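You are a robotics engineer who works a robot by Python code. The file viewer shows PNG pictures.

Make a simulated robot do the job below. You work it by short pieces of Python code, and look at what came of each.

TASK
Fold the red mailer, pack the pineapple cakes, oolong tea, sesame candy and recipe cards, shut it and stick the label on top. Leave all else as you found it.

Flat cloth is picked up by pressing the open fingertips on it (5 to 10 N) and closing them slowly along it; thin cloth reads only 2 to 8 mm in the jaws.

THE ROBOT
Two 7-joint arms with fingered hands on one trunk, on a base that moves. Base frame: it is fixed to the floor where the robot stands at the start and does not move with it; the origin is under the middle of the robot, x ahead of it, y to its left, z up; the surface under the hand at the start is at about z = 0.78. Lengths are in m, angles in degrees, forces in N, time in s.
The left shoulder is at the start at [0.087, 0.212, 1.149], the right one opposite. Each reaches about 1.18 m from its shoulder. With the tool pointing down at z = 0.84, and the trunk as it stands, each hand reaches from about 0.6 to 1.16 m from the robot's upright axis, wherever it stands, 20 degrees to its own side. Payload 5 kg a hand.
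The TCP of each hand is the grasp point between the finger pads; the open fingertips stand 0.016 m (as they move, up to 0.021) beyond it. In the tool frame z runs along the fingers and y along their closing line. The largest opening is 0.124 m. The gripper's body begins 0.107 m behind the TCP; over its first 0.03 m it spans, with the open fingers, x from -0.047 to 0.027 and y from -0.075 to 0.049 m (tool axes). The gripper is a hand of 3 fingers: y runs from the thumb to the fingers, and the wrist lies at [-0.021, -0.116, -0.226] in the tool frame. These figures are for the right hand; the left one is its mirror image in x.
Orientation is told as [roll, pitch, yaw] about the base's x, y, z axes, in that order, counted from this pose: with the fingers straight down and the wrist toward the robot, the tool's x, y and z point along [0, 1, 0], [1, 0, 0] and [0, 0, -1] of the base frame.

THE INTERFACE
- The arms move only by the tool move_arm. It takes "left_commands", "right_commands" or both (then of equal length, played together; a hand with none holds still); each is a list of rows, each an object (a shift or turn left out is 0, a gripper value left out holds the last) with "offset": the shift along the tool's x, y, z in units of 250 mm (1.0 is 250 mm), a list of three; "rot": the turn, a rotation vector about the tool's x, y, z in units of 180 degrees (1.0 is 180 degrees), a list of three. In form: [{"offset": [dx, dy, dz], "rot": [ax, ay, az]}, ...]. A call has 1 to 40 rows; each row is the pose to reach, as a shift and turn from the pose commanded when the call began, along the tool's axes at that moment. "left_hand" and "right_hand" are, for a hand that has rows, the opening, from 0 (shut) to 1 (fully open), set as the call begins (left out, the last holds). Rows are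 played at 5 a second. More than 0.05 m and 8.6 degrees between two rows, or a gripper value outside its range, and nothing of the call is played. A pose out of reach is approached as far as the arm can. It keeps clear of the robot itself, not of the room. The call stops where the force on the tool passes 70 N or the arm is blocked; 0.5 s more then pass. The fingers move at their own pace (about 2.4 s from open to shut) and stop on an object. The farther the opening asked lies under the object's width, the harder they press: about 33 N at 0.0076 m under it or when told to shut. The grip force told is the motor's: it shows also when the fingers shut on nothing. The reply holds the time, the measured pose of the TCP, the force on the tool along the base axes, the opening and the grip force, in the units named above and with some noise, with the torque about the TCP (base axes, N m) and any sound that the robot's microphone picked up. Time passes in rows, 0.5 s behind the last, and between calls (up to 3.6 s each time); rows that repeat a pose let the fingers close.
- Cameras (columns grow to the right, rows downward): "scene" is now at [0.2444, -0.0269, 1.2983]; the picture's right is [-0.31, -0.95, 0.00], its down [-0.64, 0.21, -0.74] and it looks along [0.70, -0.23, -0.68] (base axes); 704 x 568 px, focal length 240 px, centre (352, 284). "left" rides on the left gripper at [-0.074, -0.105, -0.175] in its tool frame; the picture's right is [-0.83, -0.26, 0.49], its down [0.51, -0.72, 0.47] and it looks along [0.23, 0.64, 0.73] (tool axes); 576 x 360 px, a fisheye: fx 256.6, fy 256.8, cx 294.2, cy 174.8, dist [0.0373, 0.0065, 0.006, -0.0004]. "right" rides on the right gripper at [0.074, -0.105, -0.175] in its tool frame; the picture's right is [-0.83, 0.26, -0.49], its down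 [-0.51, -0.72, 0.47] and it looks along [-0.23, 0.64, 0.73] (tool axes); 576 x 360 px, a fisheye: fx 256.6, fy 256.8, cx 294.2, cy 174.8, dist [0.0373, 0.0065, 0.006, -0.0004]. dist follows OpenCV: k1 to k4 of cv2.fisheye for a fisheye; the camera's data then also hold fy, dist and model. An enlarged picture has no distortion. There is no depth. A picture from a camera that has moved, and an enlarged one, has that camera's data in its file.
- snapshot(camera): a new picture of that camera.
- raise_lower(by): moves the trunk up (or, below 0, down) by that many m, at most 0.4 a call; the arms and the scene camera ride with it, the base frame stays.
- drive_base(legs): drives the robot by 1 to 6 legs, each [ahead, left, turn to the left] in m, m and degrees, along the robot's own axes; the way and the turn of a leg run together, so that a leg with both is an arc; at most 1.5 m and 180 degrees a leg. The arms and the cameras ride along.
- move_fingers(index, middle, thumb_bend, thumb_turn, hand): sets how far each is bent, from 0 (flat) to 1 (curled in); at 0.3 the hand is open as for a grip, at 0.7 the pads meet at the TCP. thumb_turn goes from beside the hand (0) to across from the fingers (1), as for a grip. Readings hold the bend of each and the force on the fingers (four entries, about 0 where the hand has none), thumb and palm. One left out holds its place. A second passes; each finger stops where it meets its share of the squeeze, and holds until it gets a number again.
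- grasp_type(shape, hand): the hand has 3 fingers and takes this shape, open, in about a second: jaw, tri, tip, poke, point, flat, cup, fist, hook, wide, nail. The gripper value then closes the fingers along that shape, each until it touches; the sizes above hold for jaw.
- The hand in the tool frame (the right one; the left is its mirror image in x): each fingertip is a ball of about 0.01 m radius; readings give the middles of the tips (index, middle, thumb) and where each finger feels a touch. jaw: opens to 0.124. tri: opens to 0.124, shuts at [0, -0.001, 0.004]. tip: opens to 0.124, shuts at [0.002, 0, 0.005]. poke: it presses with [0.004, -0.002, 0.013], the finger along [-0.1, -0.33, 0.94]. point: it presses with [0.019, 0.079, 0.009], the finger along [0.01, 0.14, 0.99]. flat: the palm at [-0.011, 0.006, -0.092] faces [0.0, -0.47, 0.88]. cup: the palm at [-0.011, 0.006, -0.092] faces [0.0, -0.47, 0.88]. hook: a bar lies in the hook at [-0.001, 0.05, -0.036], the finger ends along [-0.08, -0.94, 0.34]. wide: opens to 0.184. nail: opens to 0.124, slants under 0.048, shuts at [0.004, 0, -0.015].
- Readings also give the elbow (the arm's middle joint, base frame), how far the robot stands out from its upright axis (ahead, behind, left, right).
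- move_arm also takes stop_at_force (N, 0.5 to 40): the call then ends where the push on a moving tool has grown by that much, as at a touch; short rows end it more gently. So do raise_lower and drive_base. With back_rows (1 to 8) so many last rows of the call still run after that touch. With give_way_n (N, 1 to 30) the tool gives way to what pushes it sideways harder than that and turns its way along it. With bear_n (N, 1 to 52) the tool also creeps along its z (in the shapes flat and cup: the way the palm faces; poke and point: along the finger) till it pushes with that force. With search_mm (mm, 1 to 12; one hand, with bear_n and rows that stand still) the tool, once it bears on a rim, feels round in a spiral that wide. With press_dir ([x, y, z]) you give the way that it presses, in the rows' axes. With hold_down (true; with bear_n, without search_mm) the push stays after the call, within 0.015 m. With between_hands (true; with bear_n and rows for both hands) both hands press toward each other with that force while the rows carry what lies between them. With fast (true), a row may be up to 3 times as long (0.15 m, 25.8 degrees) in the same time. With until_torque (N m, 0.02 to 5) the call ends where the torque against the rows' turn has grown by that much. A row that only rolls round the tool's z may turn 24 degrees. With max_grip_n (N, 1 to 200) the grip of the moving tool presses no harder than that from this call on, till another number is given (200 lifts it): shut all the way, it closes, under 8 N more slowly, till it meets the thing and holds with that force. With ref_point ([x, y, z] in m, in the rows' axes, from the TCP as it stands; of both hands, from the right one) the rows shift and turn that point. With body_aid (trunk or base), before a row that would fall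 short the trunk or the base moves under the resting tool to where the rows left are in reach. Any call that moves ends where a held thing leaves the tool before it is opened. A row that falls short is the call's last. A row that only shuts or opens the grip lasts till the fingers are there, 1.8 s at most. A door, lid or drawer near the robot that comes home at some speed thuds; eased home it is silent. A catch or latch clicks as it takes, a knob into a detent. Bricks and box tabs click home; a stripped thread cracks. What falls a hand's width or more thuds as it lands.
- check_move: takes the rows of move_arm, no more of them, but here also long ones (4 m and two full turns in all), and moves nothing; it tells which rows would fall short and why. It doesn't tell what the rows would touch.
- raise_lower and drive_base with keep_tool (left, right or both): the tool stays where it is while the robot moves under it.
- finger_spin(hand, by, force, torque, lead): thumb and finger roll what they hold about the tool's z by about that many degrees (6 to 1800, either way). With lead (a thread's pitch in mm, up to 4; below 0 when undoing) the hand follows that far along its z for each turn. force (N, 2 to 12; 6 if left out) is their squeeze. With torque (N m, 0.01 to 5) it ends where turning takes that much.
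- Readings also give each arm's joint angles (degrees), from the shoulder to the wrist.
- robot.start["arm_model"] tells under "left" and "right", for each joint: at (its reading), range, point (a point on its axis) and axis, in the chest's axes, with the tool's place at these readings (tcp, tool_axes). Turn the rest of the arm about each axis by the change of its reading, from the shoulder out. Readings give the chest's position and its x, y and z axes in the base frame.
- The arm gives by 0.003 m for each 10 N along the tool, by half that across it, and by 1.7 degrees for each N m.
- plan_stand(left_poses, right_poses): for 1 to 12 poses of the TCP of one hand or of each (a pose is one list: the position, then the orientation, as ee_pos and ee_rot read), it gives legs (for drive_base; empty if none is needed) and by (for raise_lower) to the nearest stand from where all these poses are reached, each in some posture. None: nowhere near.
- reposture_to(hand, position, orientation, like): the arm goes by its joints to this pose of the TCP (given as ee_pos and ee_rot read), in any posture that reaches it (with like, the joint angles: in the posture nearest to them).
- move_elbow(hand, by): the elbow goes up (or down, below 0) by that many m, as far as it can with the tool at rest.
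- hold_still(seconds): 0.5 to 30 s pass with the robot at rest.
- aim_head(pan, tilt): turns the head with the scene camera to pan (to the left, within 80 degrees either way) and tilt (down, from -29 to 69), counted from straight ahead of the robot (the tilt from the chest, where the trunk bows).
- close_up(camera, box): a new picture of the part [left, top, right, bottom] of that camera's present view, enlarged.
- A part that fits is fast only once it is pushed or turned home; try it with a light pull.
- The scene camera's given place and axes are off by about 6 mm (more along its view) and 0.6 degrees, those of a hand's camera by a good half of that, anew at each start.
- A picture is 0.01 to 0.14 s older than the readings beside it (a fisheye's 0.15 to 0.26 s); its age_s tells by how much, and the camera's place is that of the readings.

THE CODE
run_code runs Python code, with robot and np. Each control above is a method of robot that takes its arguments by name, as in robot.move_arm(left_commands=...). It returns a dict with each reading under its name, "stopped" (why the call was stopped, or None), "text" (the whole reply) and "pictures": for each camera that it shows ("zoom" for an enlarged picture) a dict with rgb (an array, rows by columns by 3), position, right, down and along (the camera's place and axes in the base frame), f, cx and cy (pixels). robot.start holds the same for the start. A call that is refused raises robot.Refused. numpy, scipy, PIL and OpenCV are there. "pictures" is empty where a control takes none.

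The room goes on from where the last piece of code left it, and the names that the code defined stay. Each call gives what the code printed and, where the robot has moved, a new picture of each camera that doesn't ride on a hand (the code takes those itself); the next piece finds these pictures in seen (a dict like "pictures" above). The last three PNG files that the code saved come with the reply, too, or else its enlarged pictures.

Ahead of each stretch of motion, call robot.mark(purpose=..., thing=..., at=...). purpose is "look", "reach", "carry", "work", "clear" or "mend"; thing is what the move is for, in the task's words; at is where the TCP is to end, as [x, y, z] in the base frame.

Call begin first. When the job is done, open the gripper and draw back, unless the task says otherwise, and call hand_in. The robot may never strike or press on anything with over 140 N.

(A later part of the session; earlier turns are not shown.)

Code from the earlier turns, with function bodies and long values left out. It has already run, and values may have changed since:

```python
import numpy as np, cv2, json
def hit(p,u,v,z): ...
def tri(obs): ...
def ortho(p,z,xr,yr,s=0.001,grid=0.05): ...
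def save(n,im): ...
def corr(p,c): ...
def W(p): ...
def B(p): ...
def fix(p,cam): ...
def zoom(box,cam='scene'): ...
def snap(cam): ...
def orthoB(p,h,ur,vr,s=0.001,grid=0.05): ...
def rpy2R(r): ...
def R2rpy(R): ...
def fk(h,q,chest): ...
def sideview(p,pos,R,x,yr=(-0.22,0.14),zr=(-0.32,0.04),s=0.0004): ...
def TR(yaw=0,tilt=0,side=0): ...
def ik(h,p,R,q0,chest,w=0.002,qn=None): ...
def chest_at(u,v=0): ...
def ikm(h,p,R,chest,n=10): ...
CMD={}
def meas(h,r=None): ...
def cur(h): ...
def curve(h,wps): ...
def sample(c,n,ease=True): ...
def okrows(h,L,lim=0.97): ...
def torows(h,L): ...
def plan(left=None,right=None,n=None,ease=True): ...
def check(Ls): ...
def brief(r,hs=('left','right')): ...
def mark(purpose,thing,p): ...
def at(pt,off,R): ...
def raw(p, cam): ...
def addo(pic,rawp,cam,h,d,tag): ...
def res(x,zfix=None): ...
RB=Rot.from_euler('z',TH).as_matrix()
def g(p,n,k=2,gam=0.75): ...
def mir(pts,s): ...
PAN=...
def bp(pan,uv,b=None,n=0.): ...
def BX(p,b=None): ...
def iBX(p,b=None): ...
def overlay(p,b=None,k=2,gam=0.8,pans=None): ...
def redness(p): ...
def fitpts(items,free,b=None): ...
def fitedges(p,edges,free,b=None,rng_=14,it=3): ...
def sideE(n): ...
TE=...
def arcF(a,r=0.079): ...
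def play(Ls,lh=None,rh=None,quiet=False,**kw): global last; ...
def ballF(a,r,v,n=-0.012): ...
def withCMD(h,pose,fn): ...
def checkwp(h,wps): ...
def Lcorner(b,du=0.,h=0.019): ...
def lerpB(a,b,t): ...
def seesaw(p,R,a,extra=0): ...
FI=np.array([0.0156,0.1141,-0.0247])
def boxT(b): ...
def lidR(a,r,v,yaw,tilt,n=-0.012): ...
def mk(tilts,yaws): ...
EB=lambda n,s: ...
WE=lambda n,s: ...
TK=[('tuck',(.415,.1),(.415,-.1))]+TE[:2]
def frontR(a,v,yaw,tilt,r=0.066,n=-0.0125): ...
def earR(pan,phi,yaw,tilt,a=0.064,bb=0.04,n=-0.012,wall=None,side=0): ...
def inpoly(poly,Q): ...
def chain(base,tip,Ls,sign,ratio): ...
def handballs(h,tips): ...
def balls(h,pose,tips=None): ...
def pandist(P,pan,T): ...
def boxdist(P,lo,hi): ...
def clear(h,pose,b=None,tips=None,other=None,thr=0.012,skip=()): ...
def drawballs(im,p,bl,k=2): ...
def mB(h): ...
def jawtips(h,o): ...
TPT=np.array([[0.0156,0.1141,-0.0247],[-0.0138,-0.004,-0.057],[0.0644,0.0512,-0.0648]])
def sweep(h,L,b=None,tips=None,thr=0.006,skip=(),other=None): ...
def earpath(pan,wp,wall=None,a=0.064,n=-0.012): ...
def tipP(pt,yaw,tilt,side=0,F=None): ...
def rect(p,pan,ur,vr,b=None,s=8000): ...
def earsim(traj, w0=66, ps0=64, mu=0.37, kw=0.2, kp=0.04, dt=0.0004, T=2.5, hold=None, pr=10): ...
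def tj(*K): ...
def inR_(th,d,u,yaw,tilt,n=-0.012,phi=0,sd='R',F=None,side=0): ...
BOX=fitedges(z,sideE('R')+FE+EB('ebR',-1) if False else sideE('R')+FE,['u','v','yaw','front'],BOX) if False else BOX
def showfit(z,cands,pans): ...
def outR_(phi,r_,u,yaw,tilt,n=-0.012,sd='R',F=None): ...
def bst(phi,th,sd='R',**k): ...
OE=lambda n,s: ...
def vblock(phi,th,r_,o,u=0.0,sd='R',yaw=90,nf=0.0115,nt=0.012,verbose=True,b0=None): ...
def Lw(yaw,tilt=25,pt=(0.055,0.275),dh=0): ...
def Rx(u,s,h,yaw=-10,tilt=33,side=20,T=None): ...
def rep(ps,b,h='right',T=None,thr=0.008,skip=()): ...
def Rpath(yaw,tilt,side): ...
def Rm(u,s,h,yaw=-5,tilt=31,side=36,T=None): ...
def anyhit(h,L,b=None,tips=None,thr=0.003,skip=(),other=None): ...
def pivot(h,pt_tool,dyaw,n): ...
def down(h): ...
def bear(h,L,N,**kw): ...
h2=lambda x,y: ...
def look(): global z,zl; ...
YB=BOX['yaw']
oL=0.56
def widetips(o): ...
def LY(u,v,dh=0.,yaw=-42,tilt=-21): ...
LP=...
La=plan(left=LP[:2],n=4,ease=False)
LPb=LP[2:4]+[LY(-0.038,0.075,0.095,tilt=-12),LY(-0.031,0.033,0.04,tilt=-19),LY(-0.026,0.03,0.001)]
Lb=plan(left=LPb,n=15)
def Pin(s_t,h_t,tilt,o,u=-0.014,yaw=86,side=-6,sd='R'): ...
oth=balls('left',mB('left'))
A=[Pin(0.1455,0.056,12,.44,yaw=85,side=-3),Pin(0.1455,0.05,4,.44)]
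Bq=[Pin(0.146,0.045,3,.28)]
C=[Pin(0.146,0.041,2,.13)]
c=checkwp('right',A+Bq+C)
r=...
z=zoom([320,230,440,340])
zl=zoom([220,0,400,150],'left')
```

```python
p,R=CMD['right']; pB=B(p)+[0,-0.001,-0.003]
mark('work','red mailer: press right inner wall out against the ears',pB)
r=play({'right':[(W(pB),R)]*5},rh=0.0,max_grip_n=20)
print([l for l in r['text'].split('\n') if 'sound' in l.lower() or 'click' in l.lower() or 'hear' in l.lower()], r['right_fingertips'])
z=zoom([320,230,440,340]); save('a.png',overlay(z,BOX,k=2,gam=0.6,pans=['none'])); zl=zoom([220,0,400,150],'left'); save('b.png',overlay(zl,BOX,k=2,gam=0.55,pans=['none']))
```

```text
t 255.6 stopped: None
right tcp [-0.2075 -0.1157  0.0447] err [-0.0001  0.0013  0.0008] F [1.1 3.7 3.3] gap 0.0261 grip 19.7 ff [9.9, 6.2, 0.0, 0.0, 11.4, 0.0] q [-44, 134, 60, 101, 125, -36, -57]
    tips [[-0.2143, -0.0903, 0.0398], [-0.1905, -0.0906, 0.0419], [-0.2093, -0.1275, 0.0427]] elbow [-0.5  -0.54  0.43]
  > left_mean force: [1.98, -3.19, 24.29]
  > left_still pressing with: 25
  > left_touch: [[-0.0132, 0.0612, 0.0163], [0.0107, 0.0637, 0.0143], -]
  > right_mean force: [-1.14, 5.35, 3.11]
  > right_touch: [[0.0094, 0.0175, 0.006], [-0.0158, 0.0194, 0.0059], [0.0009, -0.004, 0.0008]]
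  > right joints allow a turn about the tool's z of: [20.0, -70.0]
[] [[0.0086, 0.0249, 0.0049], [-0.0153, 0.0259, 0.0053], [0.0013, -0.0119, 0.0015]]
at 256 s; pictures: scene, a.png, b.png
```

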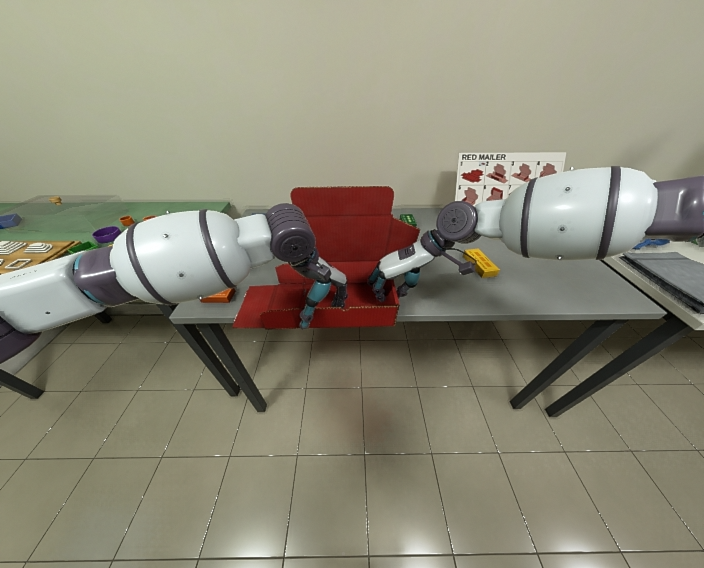

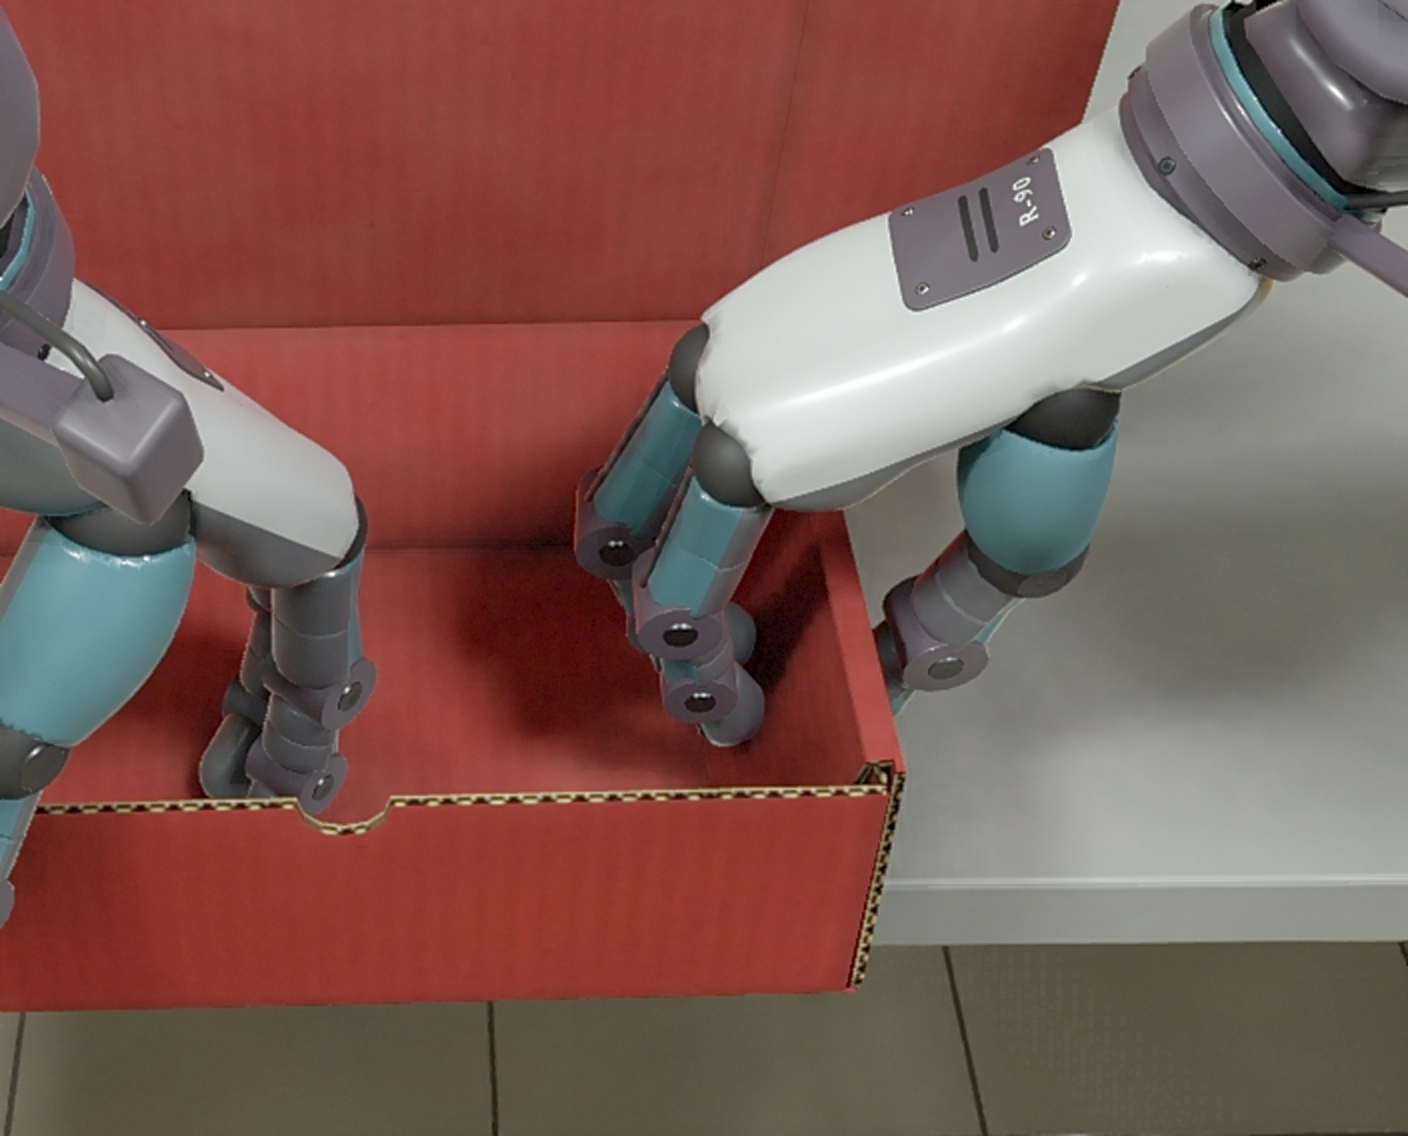

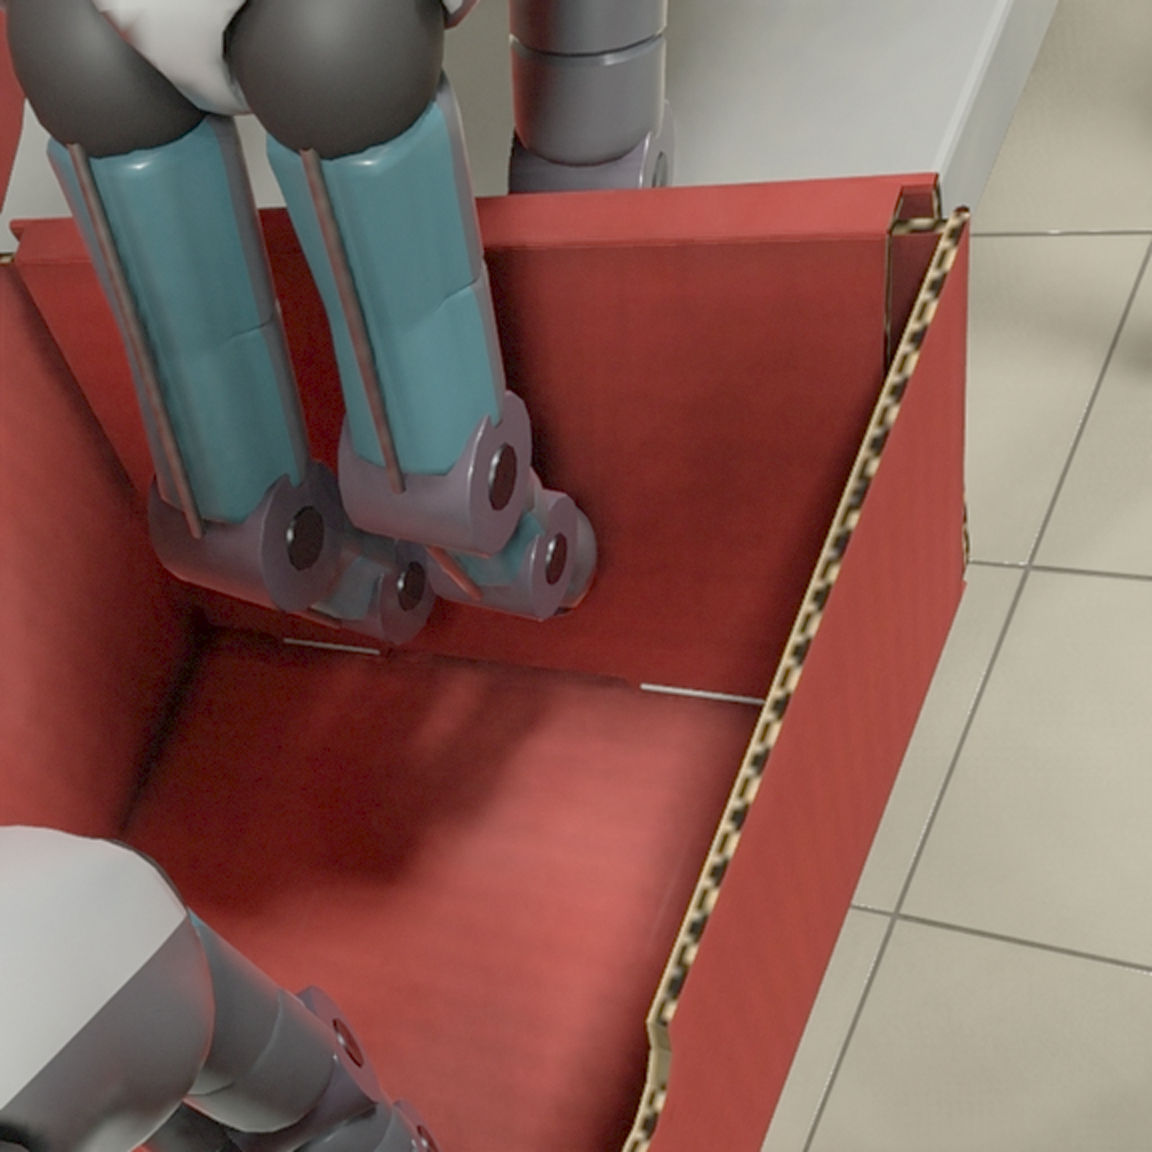

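```python
p,R=CMD['right']; pB=B(p)+[0,-0.002,0.004]
r=play({'right':[(W(pB),R)]*6},rh=0.0,max_grip_n=45)
print(r['right_fingertips'])
z=zoom([320,230,440,340]); save('a.png',overlay(z,BOX,k=2,gam=0.6,pans=['none'])); zl=zoom([220,0,400,150],'left'); save('b.png',overlay(zl,BOX,k=2,gam=0.55,pans=['none'])); brief(r,['left'])
```

```text
t 257.5 stopped: None
right tcp [-0.2072 -0.1208  0.0459] err [ 0.0002 -0.0017 -0.002 ] F [-1.2  2.1 -5.4] gap 0.0196 grip 32.7 ff [14.0, 6.1, 0.0, 0.0, 19.0, 0.1] q [-44, 134, 60, 102, 125, -36, -57]
    tips [[-0.2154, -0.1033, 0.0423], [-0.191, -0.1029, 0.0452], [-0.2096, -0.1263, 0.0458]] elbow [-0.5  -0.54  0.43]
  > left_mean force: [0.65, -3.05, 25.78]
  > left_still pressing with: 25
  > left_touch: [[-0.0141, 0.0667, 0.0144], -, [0.0053, -0.0469, -0.0356]]
  > right_mean force: [-1.48, 6.13, -5.56]
  > right_touch: [[0.0077, 0.0109, 0.0035], [-0.0158, 0.0123, 0.003], [0.0012, 0.0023, -0.0003]]
  > right joints allow a turn about the tool's z of: [20.0, -70.0]
[[0.0094, 0.0169, 0.0031], [-0.0151, 0.0187, 0.0029], [0.002, -0.0056, -0.0003]]
t 257.5 stopped: None
left tcp [-0.2632  0.0688  0.0381] err [ 0.0022 -0.0026  0.0079] F [ 1.6 -2.6 23.8] gap 0.0986 grip 4.4 ff [22.9, 0.0, 0.0, 0.0, 2.3, 0.1] q [107, 43, -81, 112, 70, -76, 28]
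    tips [[-0.2257, 0.0257, 0.0148], [-0.2131, 0.0458, 0.0165], [-0.3025, 0.1019, 0.0496]] elbow [-0.48  0.51  0.27]
  > left_mean force: [0.65, -3.05, 25.78]
  > left_still pressing with: 25
  > left_touch: [[-0.0141, 0.0667, 0.0144], -, [0.0053, -0.0469, -0.0356]]
  > right_mean force: [-1.48, 6.13, -5.56]
  > right_touch: [[0.0077, 0.0109, 0.0035], [-0.0158, 0.0123, 0.003], [0.0012, 0.0023, -0.0003]]
  > right joints allow a turn about the tool's z of: [20.0, -70.0]
at 257 s; pictures: scene, a.png, b.png
```

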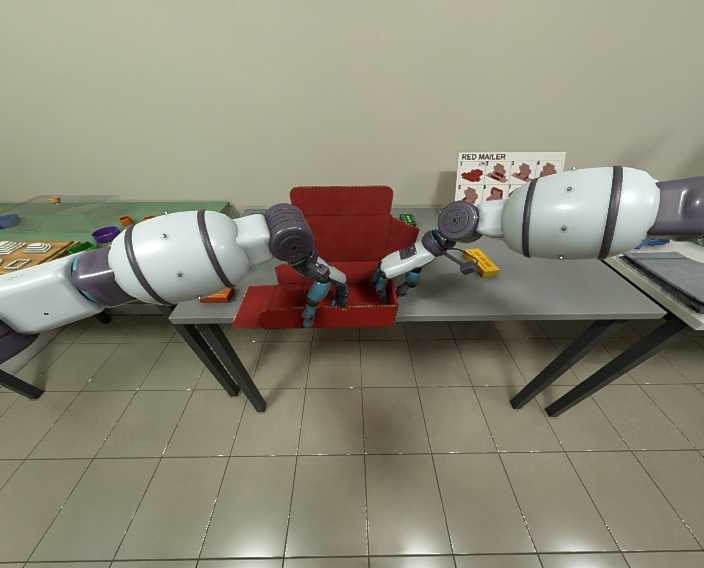

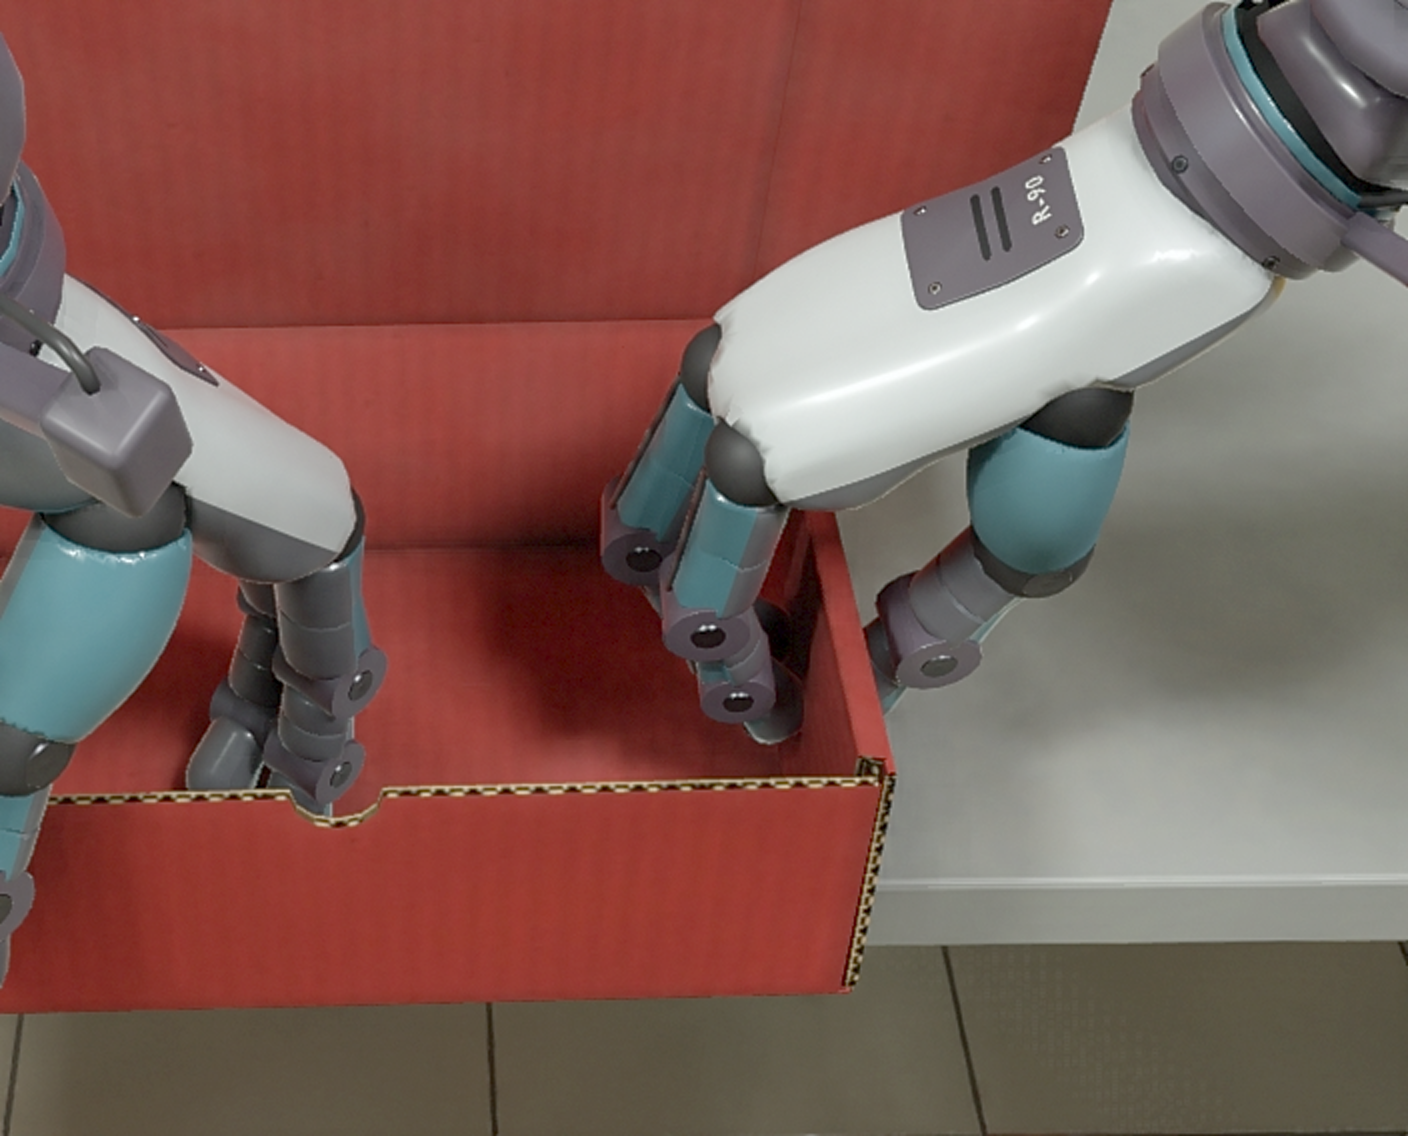

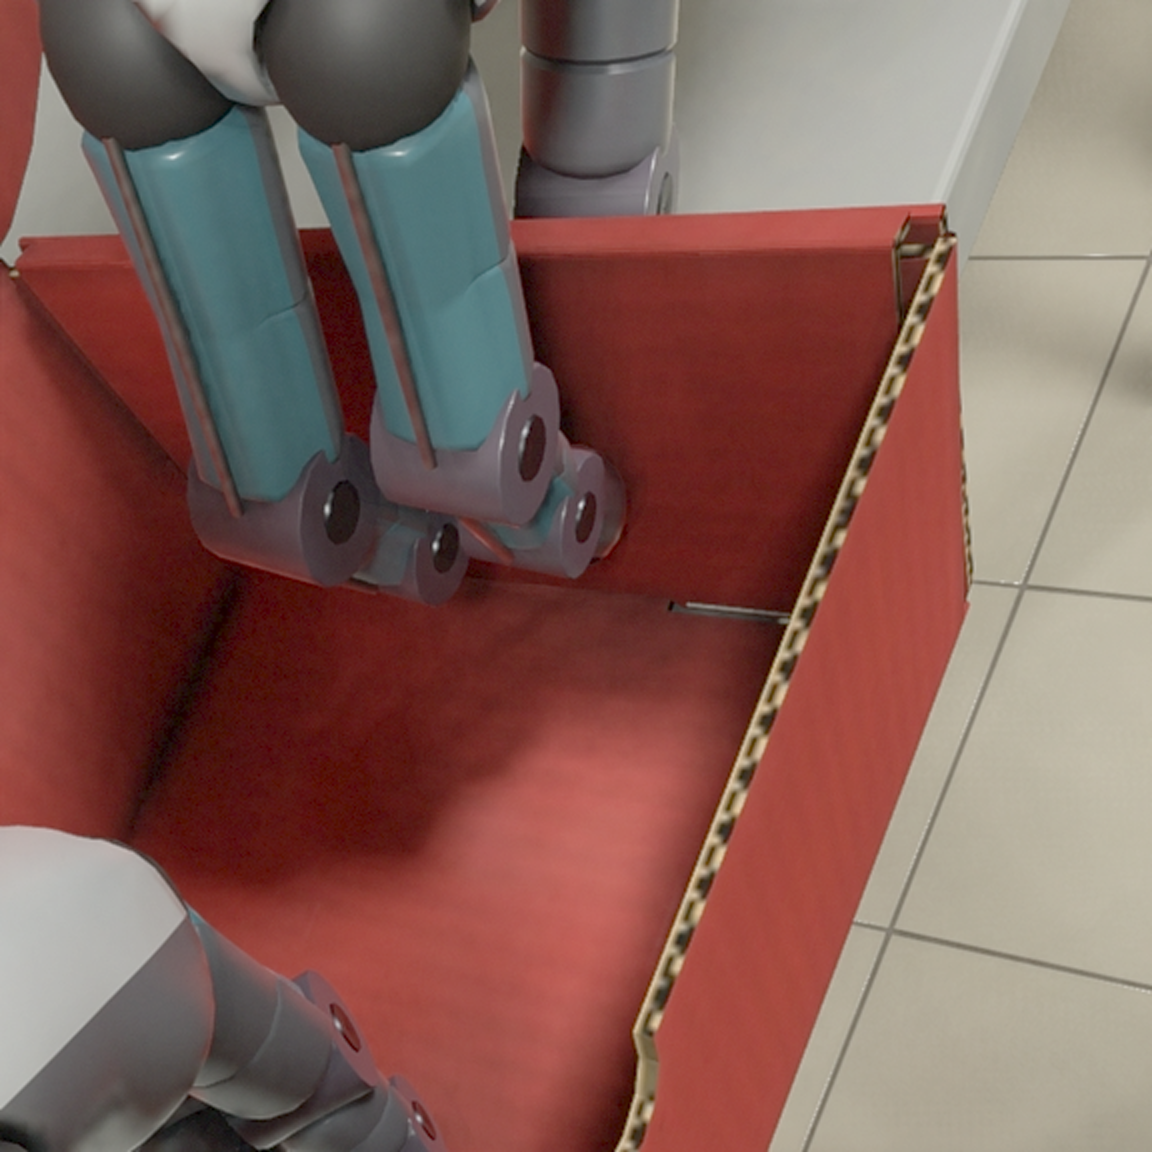

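```python
p,R=CMD['right']; pB=B(p)+[0,0.001,-0.016]
mark('work','red mailer: seat the right tabs',pB)
r=play(plan(right=[(pB,R)],n=5,ease=False),rh=0.0,max_grip_n=16)
print([k for k in r if k not in robot.start], r['right_fingertips'])
zl=zoom([290,40,370,110],'left'); save('b.png',overlay(zl,BOX,k=2,gam=0.5,pans=['none'])); save('a.png',overlay(zoom([365,290,410,335]),BOX,k=2,gam=0.5,pans=['none']))
```

```text
t 259.0 stopped: None
right tcp [-0.2085 -0.1185  0.0404] err [-0.0011 -0.0004  0.0085] F [-2.  -1.8 12.6] gap 0.018 grip 16.0 ff [6.5, 4.5, 0.1, 0.0, 12.8, 0.0] q [-45, 134, 60, 101, 125, -35, -58]
    tips [[-0.2158, -0.1023, 0.0367], [-0.1914, -0.1016, 0.0394], [-0.2091, -0.126, 0.0395]] elbow [-0.5  -0.54  0.43]
  > left_still pressing with: 25
  > left_touch: [[-0.0138, 0.0682, 0.013], -, [0.0062, -0.0485, -0.0354]]
  > right_touch: [[0.0082, 0.0081, 0.0031], [-0.0148, 0.0107, 0.0028], [0.0011, -0.0002, 0.0012]]
  > right joints allow a turn about the tool's z of: [20.0, -70.0]
  > heard: click, click
['left_still pressing with', 'left_touch', 'right_touch', "right joints allow a turn about the tool's z of", 'heard'] [[0.0085, 0.0157, 0.0033], [-0.0159, 0.0177, 0.0035], [0.0002, -0.0076, 0.0006]]
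at 259 s; pictures: scene, b.png, a.png
```

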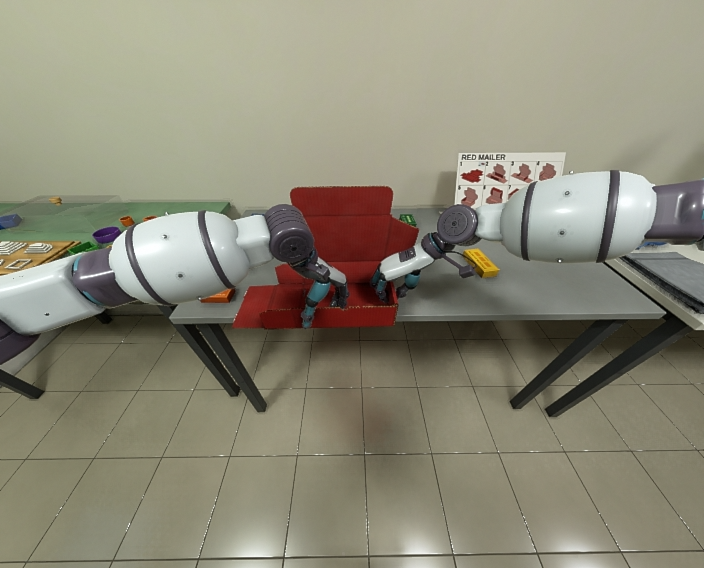

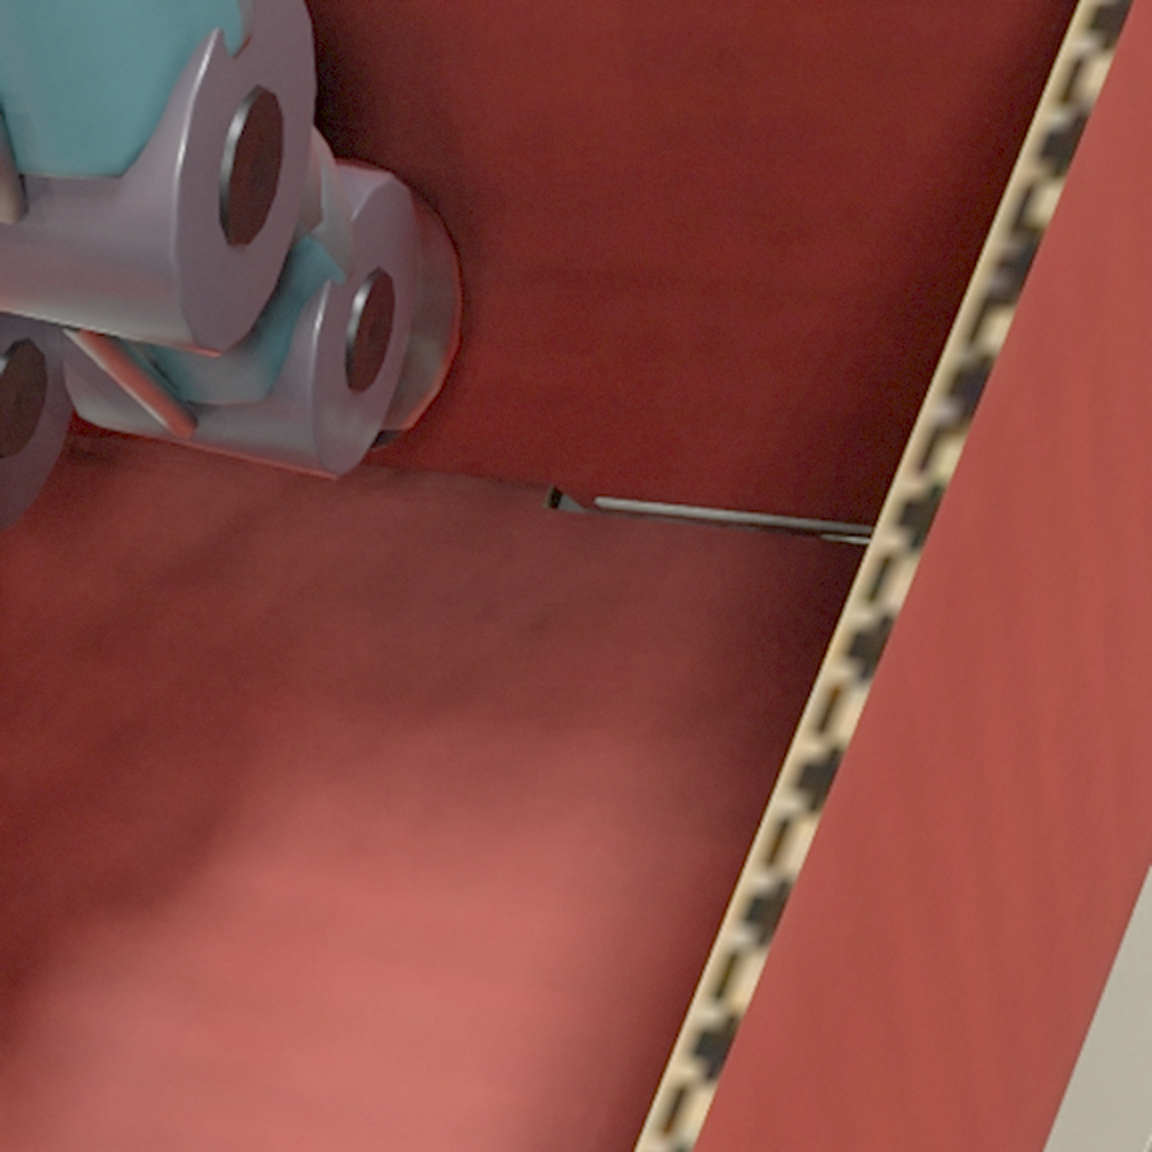

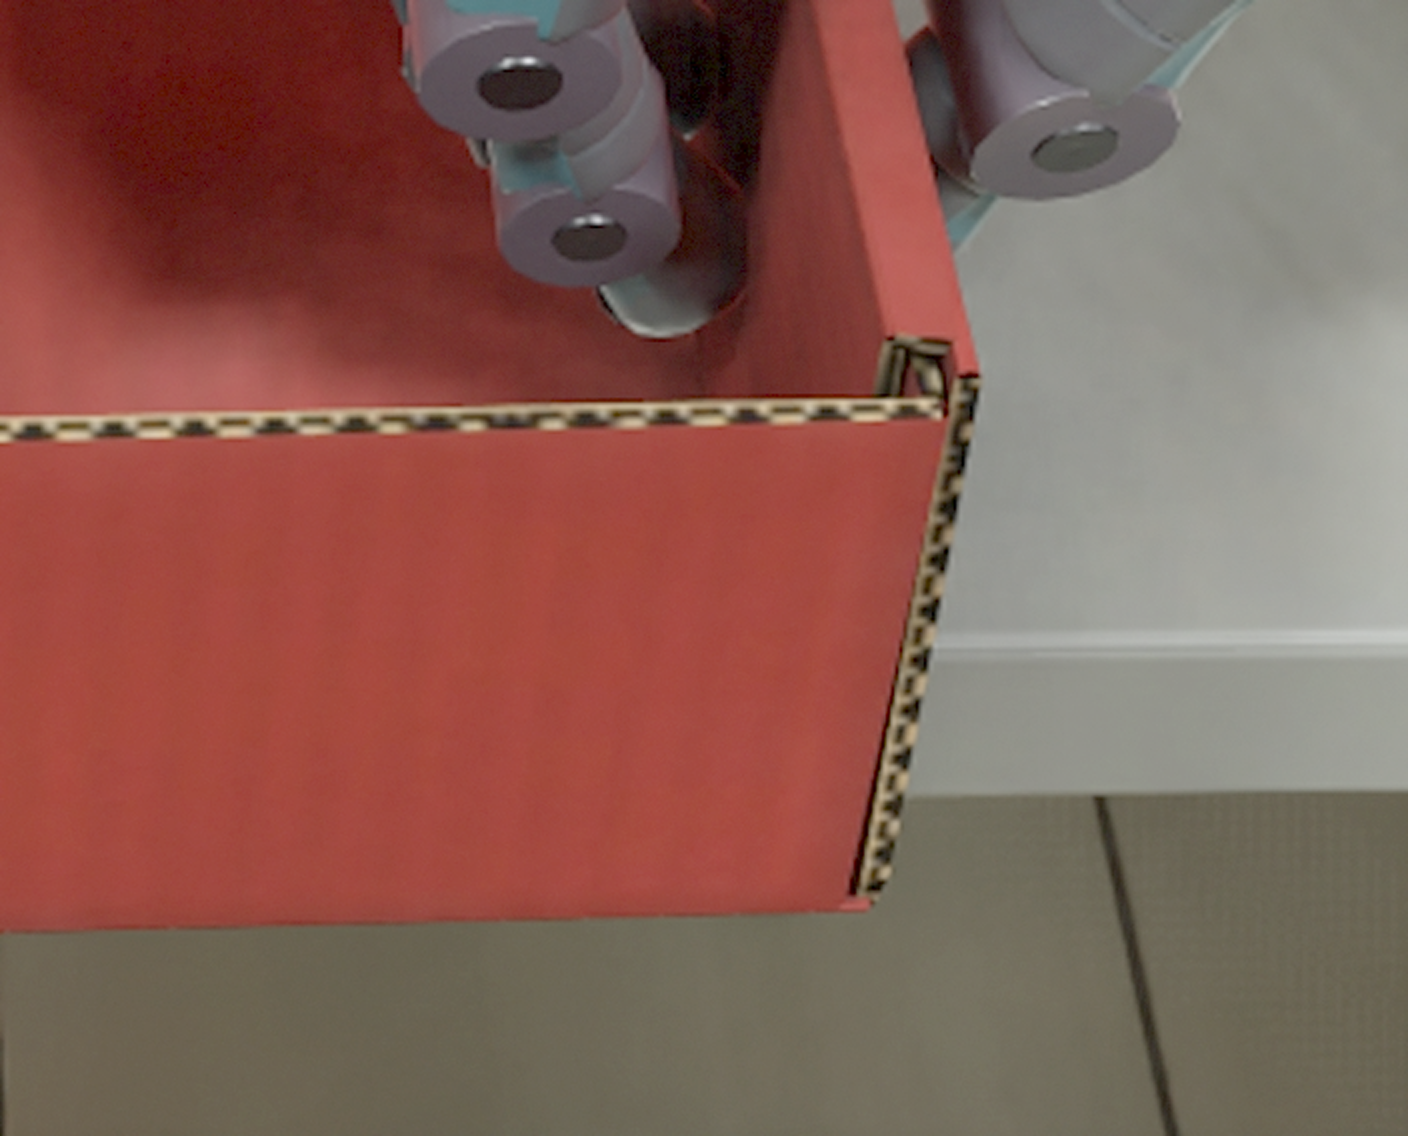

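```python
PANS0={k:PAN[k] for k in PAN}
for k,s in (('R',-1),('L',1)):
    P_=PAN['out'+k]; PAN['out'+k]=(P_[0],P_[1],P_[2],[[-0.0875,0.132*s],[-0.0875,0.214*s],[0.0875,0.214*s],[0.0875,0.132*s]])
    P_=PAN['sp'+k]; PAN['sp'+k]=(P_[0],(P_[1][0],0.214*s),P_[2],[[-0.084,0.214*s],[-0.084,0.2205*s],[0.084,0.2205*s],[0.084,0.214*s]])
    P_=PAN['in'+k]; poly=[[a,(0.2205*s if abs(abs(b_)-0.2195)<1e-4 else b_)] for a,b_ in P_[3]]; PAN['in'+k]=(P_[0],(P_[1][0],0.2205*s),P_[2],poly)
BOX.update(outR=90.,spR=90.,inR=90.,front=90.,back=89.5,efR=89.,ebR=89.,lid=13.)
FIL=FI*np.array([-1,1,1]); TPTL=np.array(TPT)*[-1,1,1]
def tL(u,v,h,yaw,tilt,side=0): R=TR(YB+yaw,tilt,side); return at(BX([u,v,h]),FIL,R),R
def earL(pan,phi,yaw,tilt,a=0.064,bb=0.04,n=-0.012):
    R=TR(YB+yaw,tilt); s=1 if pan[1]=='b' else -1; b=dict(BOX); b[pan]=phi
    return at(bp(pan,(s*(0.0875+bb),0.1275+a),b,n),FIL,R),R
pl,Rl=mB('left'); Rl=CMD['left'][1]
LU=[(pl+[-0.002,0.002,0.03],Rl),(pl+[-0.012,0.02,0.085],TR(YB-43,-12)),(BX([-0.085,0.115,0.15]),TR(YB-45,5))]
Ls=plan(left=LU,n=8); print(check(Ls).split('\n')[0]); othR=balls('right',mB('right'))
sweep('left',Ls['left'],tips=widetips(0.68),thr=0.005,skip=('base','table'),other=othR)
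print('flat',clear('left',LU[-1],tips=TPTL,thr=0.02,other=othR))
LQ=[tL(0.04,0.135,0.172,-42,10),tL(0.089,0.16,0.172,-45,10)]
LR=[tL(0.078,0.19,0.168,-52,10),tL(0.082,0.222,0.15,-65,11),tL(0.108,0.226,0.10,-80,12),earL('ebL',0,-88,12,bb=.044,n=-0.022)]
for ps in LQ+LR: print(np.round(iBX(ps[0]),3),clear('left',ps,dict(BOX,lid=-6),TPTL,thr=0.012))
wp=[(0,.044,-88,12),(25,.044,-88,12),(50,.044,-88,10),(75,.044,-88,8),(100,.044,-86,6),(131,.044,-80,4)]
for ph,bb,y,t in wp: ps=earL('ebL',ph,y,t,bb=bb); print(ph,clear('left',ps,dict(BOX,lid=-3,ebL=ph),TPTL,thr=0.01))
print(checkwp('left',LU+LQ+LR+[earL('ebL',ph,y,t,bb=bb) for ph,bb,y,t in wp]))
```

```text
every row is in reach
flat 
[-0.03   0.219  0.128] 
[0.024 0.247 0.128] indextip-wL -1, index-wL 8
[0.024 0.285 0.124] indextip-wL 9
[0.051 0.326 0.104] 
[0.105 0.334 0.052] 
[ 0.122  0.298 -0.002] index-ebL 8, indextip-ebL 9
0 index-ebL -2, indextip-ebL -1
25 indextip-ebL 0, index-ebL 3
50 indextip-ebL 0, index-ebL 7
75 indextip-ebL 0, index-ebL 9
100 indextip-ebL 0, index-ebL 9
131 indextip-ebL 0, index-ebL 7
every row is in reach
at 259 s; pictures: scene
```

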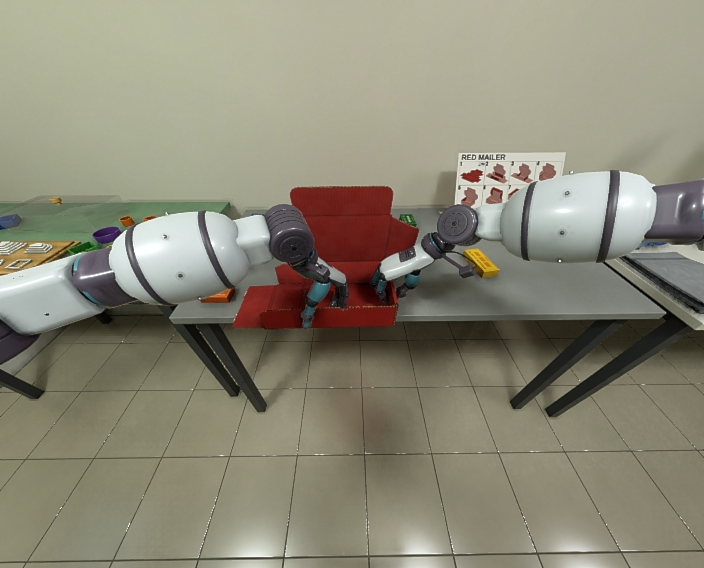

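```python
mark('work','red mailer: set the lid back upright',LQ[-1][0])
r=play(Ls,lh=0.68)
if not r['stopped']:
    last=robot.move_fingers(index=0.0,middle=1.0,thumb_bend=0.95,thumb_turn=0.16,hand='left'); print(last['left_bend'])
    r=play(plan(left=LQ,n=8)); print(r['left_bend'],r['left_fingertips'])
z=zoom([220,130,470,350]); b=fitedges(z,TK+TE[3:],['lid'],dict(BOX,lid=-5),rng_=24); save('a.png',overlay(z,b,k=2))
```

```text
t 261.6 stopped: None
left tcp [-0.2839  0.1267  0.1425] err [ 0.0001  0.0019 -0.0075] F [ 0.6 -0.2 -0.3] gap 0.1265 grip 0.0 ff [0.0, 0.1, 0.0, 0.0, 0.0, 0.0] q [106, 62, -71, 127, 70, -59, 24]
    tips [[-0.238, 0.0697, 0.1443], [-0.2212, 0.0885, 0.1446], [-0.3362, 0.1769, 0.1347]] elbow [-0.59  0.61  0.3 ]
  > right_touch: [[0.0082, 0.0093, 0.004], [-0.0162, 0.0113, 0.0035], [0.0012, -0.0001, 0.0015]]
  > left joints allow a turn about the tool's z of: [200.0, -130.0]
[0.06, 0.74, 0.95, 0.85]
t 265.2 stopped: None
left tcp [-0.1778  0.2568  0.1273] err [ 0.0003 -0.0026 -0.0006] F [-0.7 -0.6 -0.7] gap 0.0691 grip 0.2 ff [0.8, 0.1, 0.0, 0.1, 0.0, 0.0] q [101, 67, -68, 109, 86, -47, -4]
    tips [[-0.1079, 0.1678, 0.1785], [-0.1832, 0.2811, 0.1937], [-0.1782, 0.2129, 0.168]] elbow [-0.64  0.64  0.3 ]
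  > left_touch: [[-0.0095, 0.1307, -0.0296], -, -]
  > right_touch: [[0.0081, 0.0095, 0.0037], [-0.0154, 0.0105, 0.0026], [0.0009, 0.0011, 0.0011]]
  > left joints allow a turn about the tool's z of: [170.0, -160.0]
[0.0, 1.0, 0.99, 0.8] [[-0.0155, 0.1194, -0.0307], [0.0138, -0.0088, -0.069], [-0.0319, 0.0369, -0.0348]]
{'lid': 1.3202} 35 of 36 med px 1.6
at 265 s; pictures: scene, a.png
```

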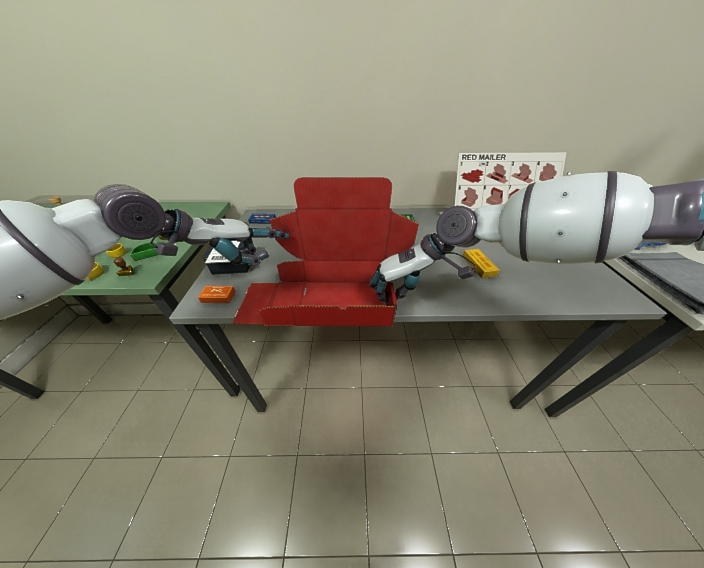

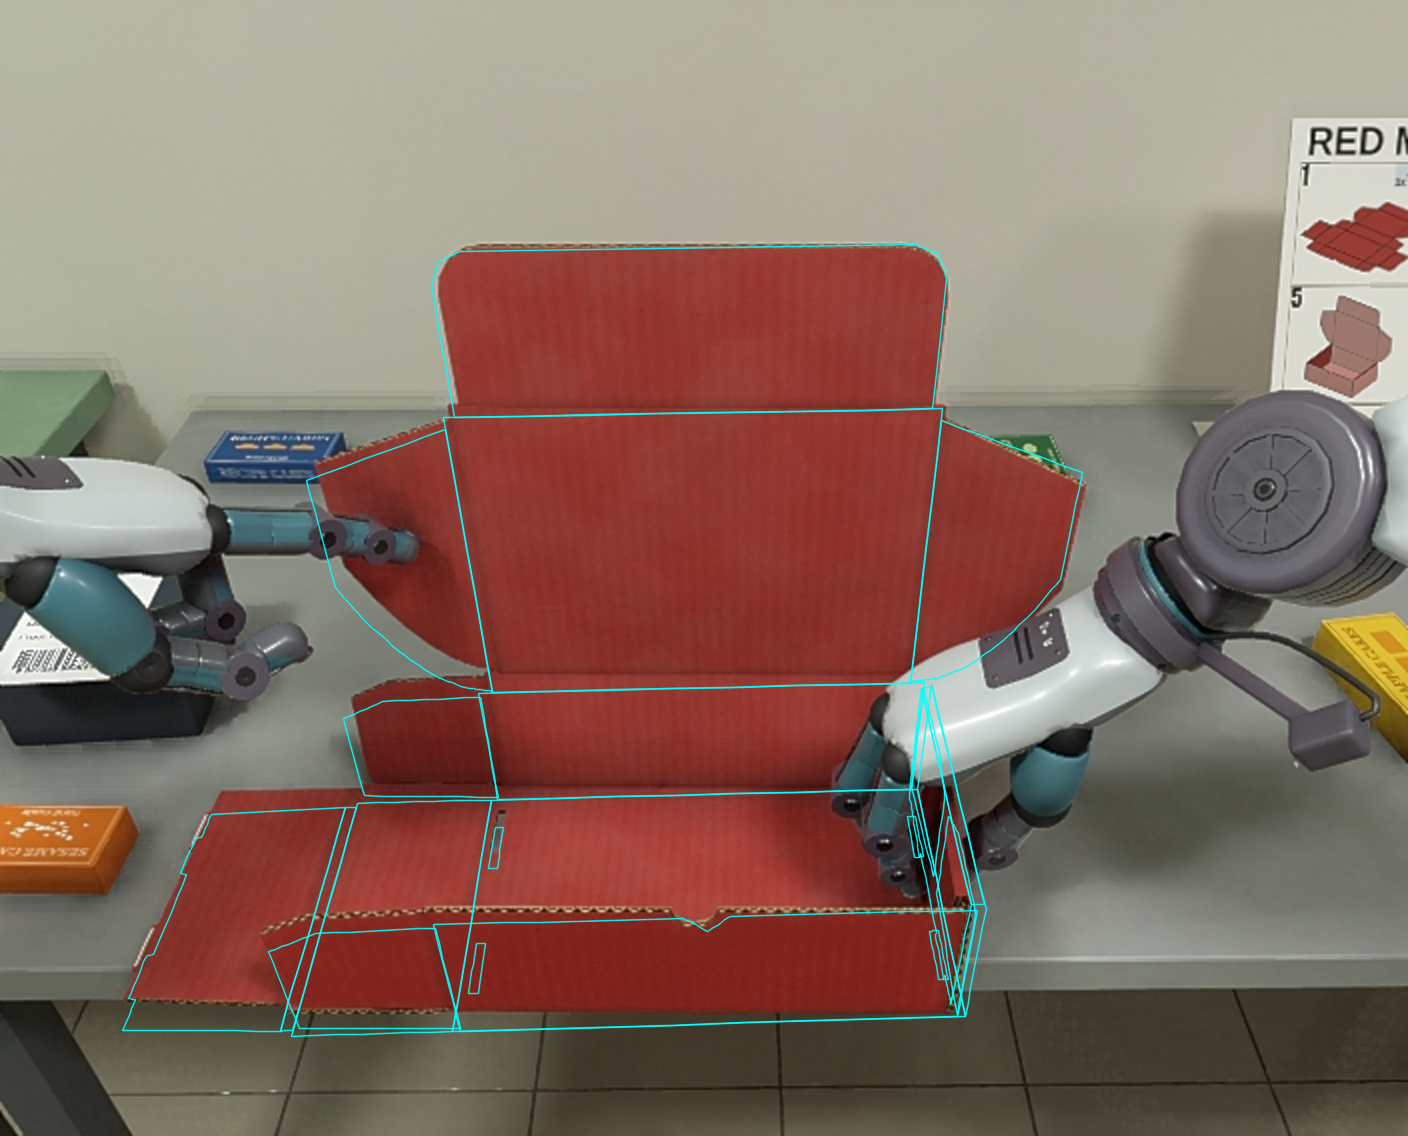

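```python
FB=[('base',(-.0875,.12),(-.0875,-.12))]
b=fitedges(z,sideE('L')+[('outL',(-.0875,.15),(-.0875,.212))]+FB+TK+TE[2:]+[('wL',(0.306,0.193),(0.332,0.12)),('wR',(0.306,-0.193),(0.332,-0.12))],['u','v','yaw','lid','wL','wR'],dict(BOX,u=-0.191,yaw=-0.8,lid=3,wL=-5,wR=8),rng_=14)
save('a.png',overlay(z,b,k=2))
```

```text
{'u': -0.1893, 'v': 0.0147, 'yaw': -1.4107, 'lid': 2.491, 'wL': -3.0438, 'wR': 11.5307} 104 of 108 med px 0.27
at 265 s; pictures: a.png
```

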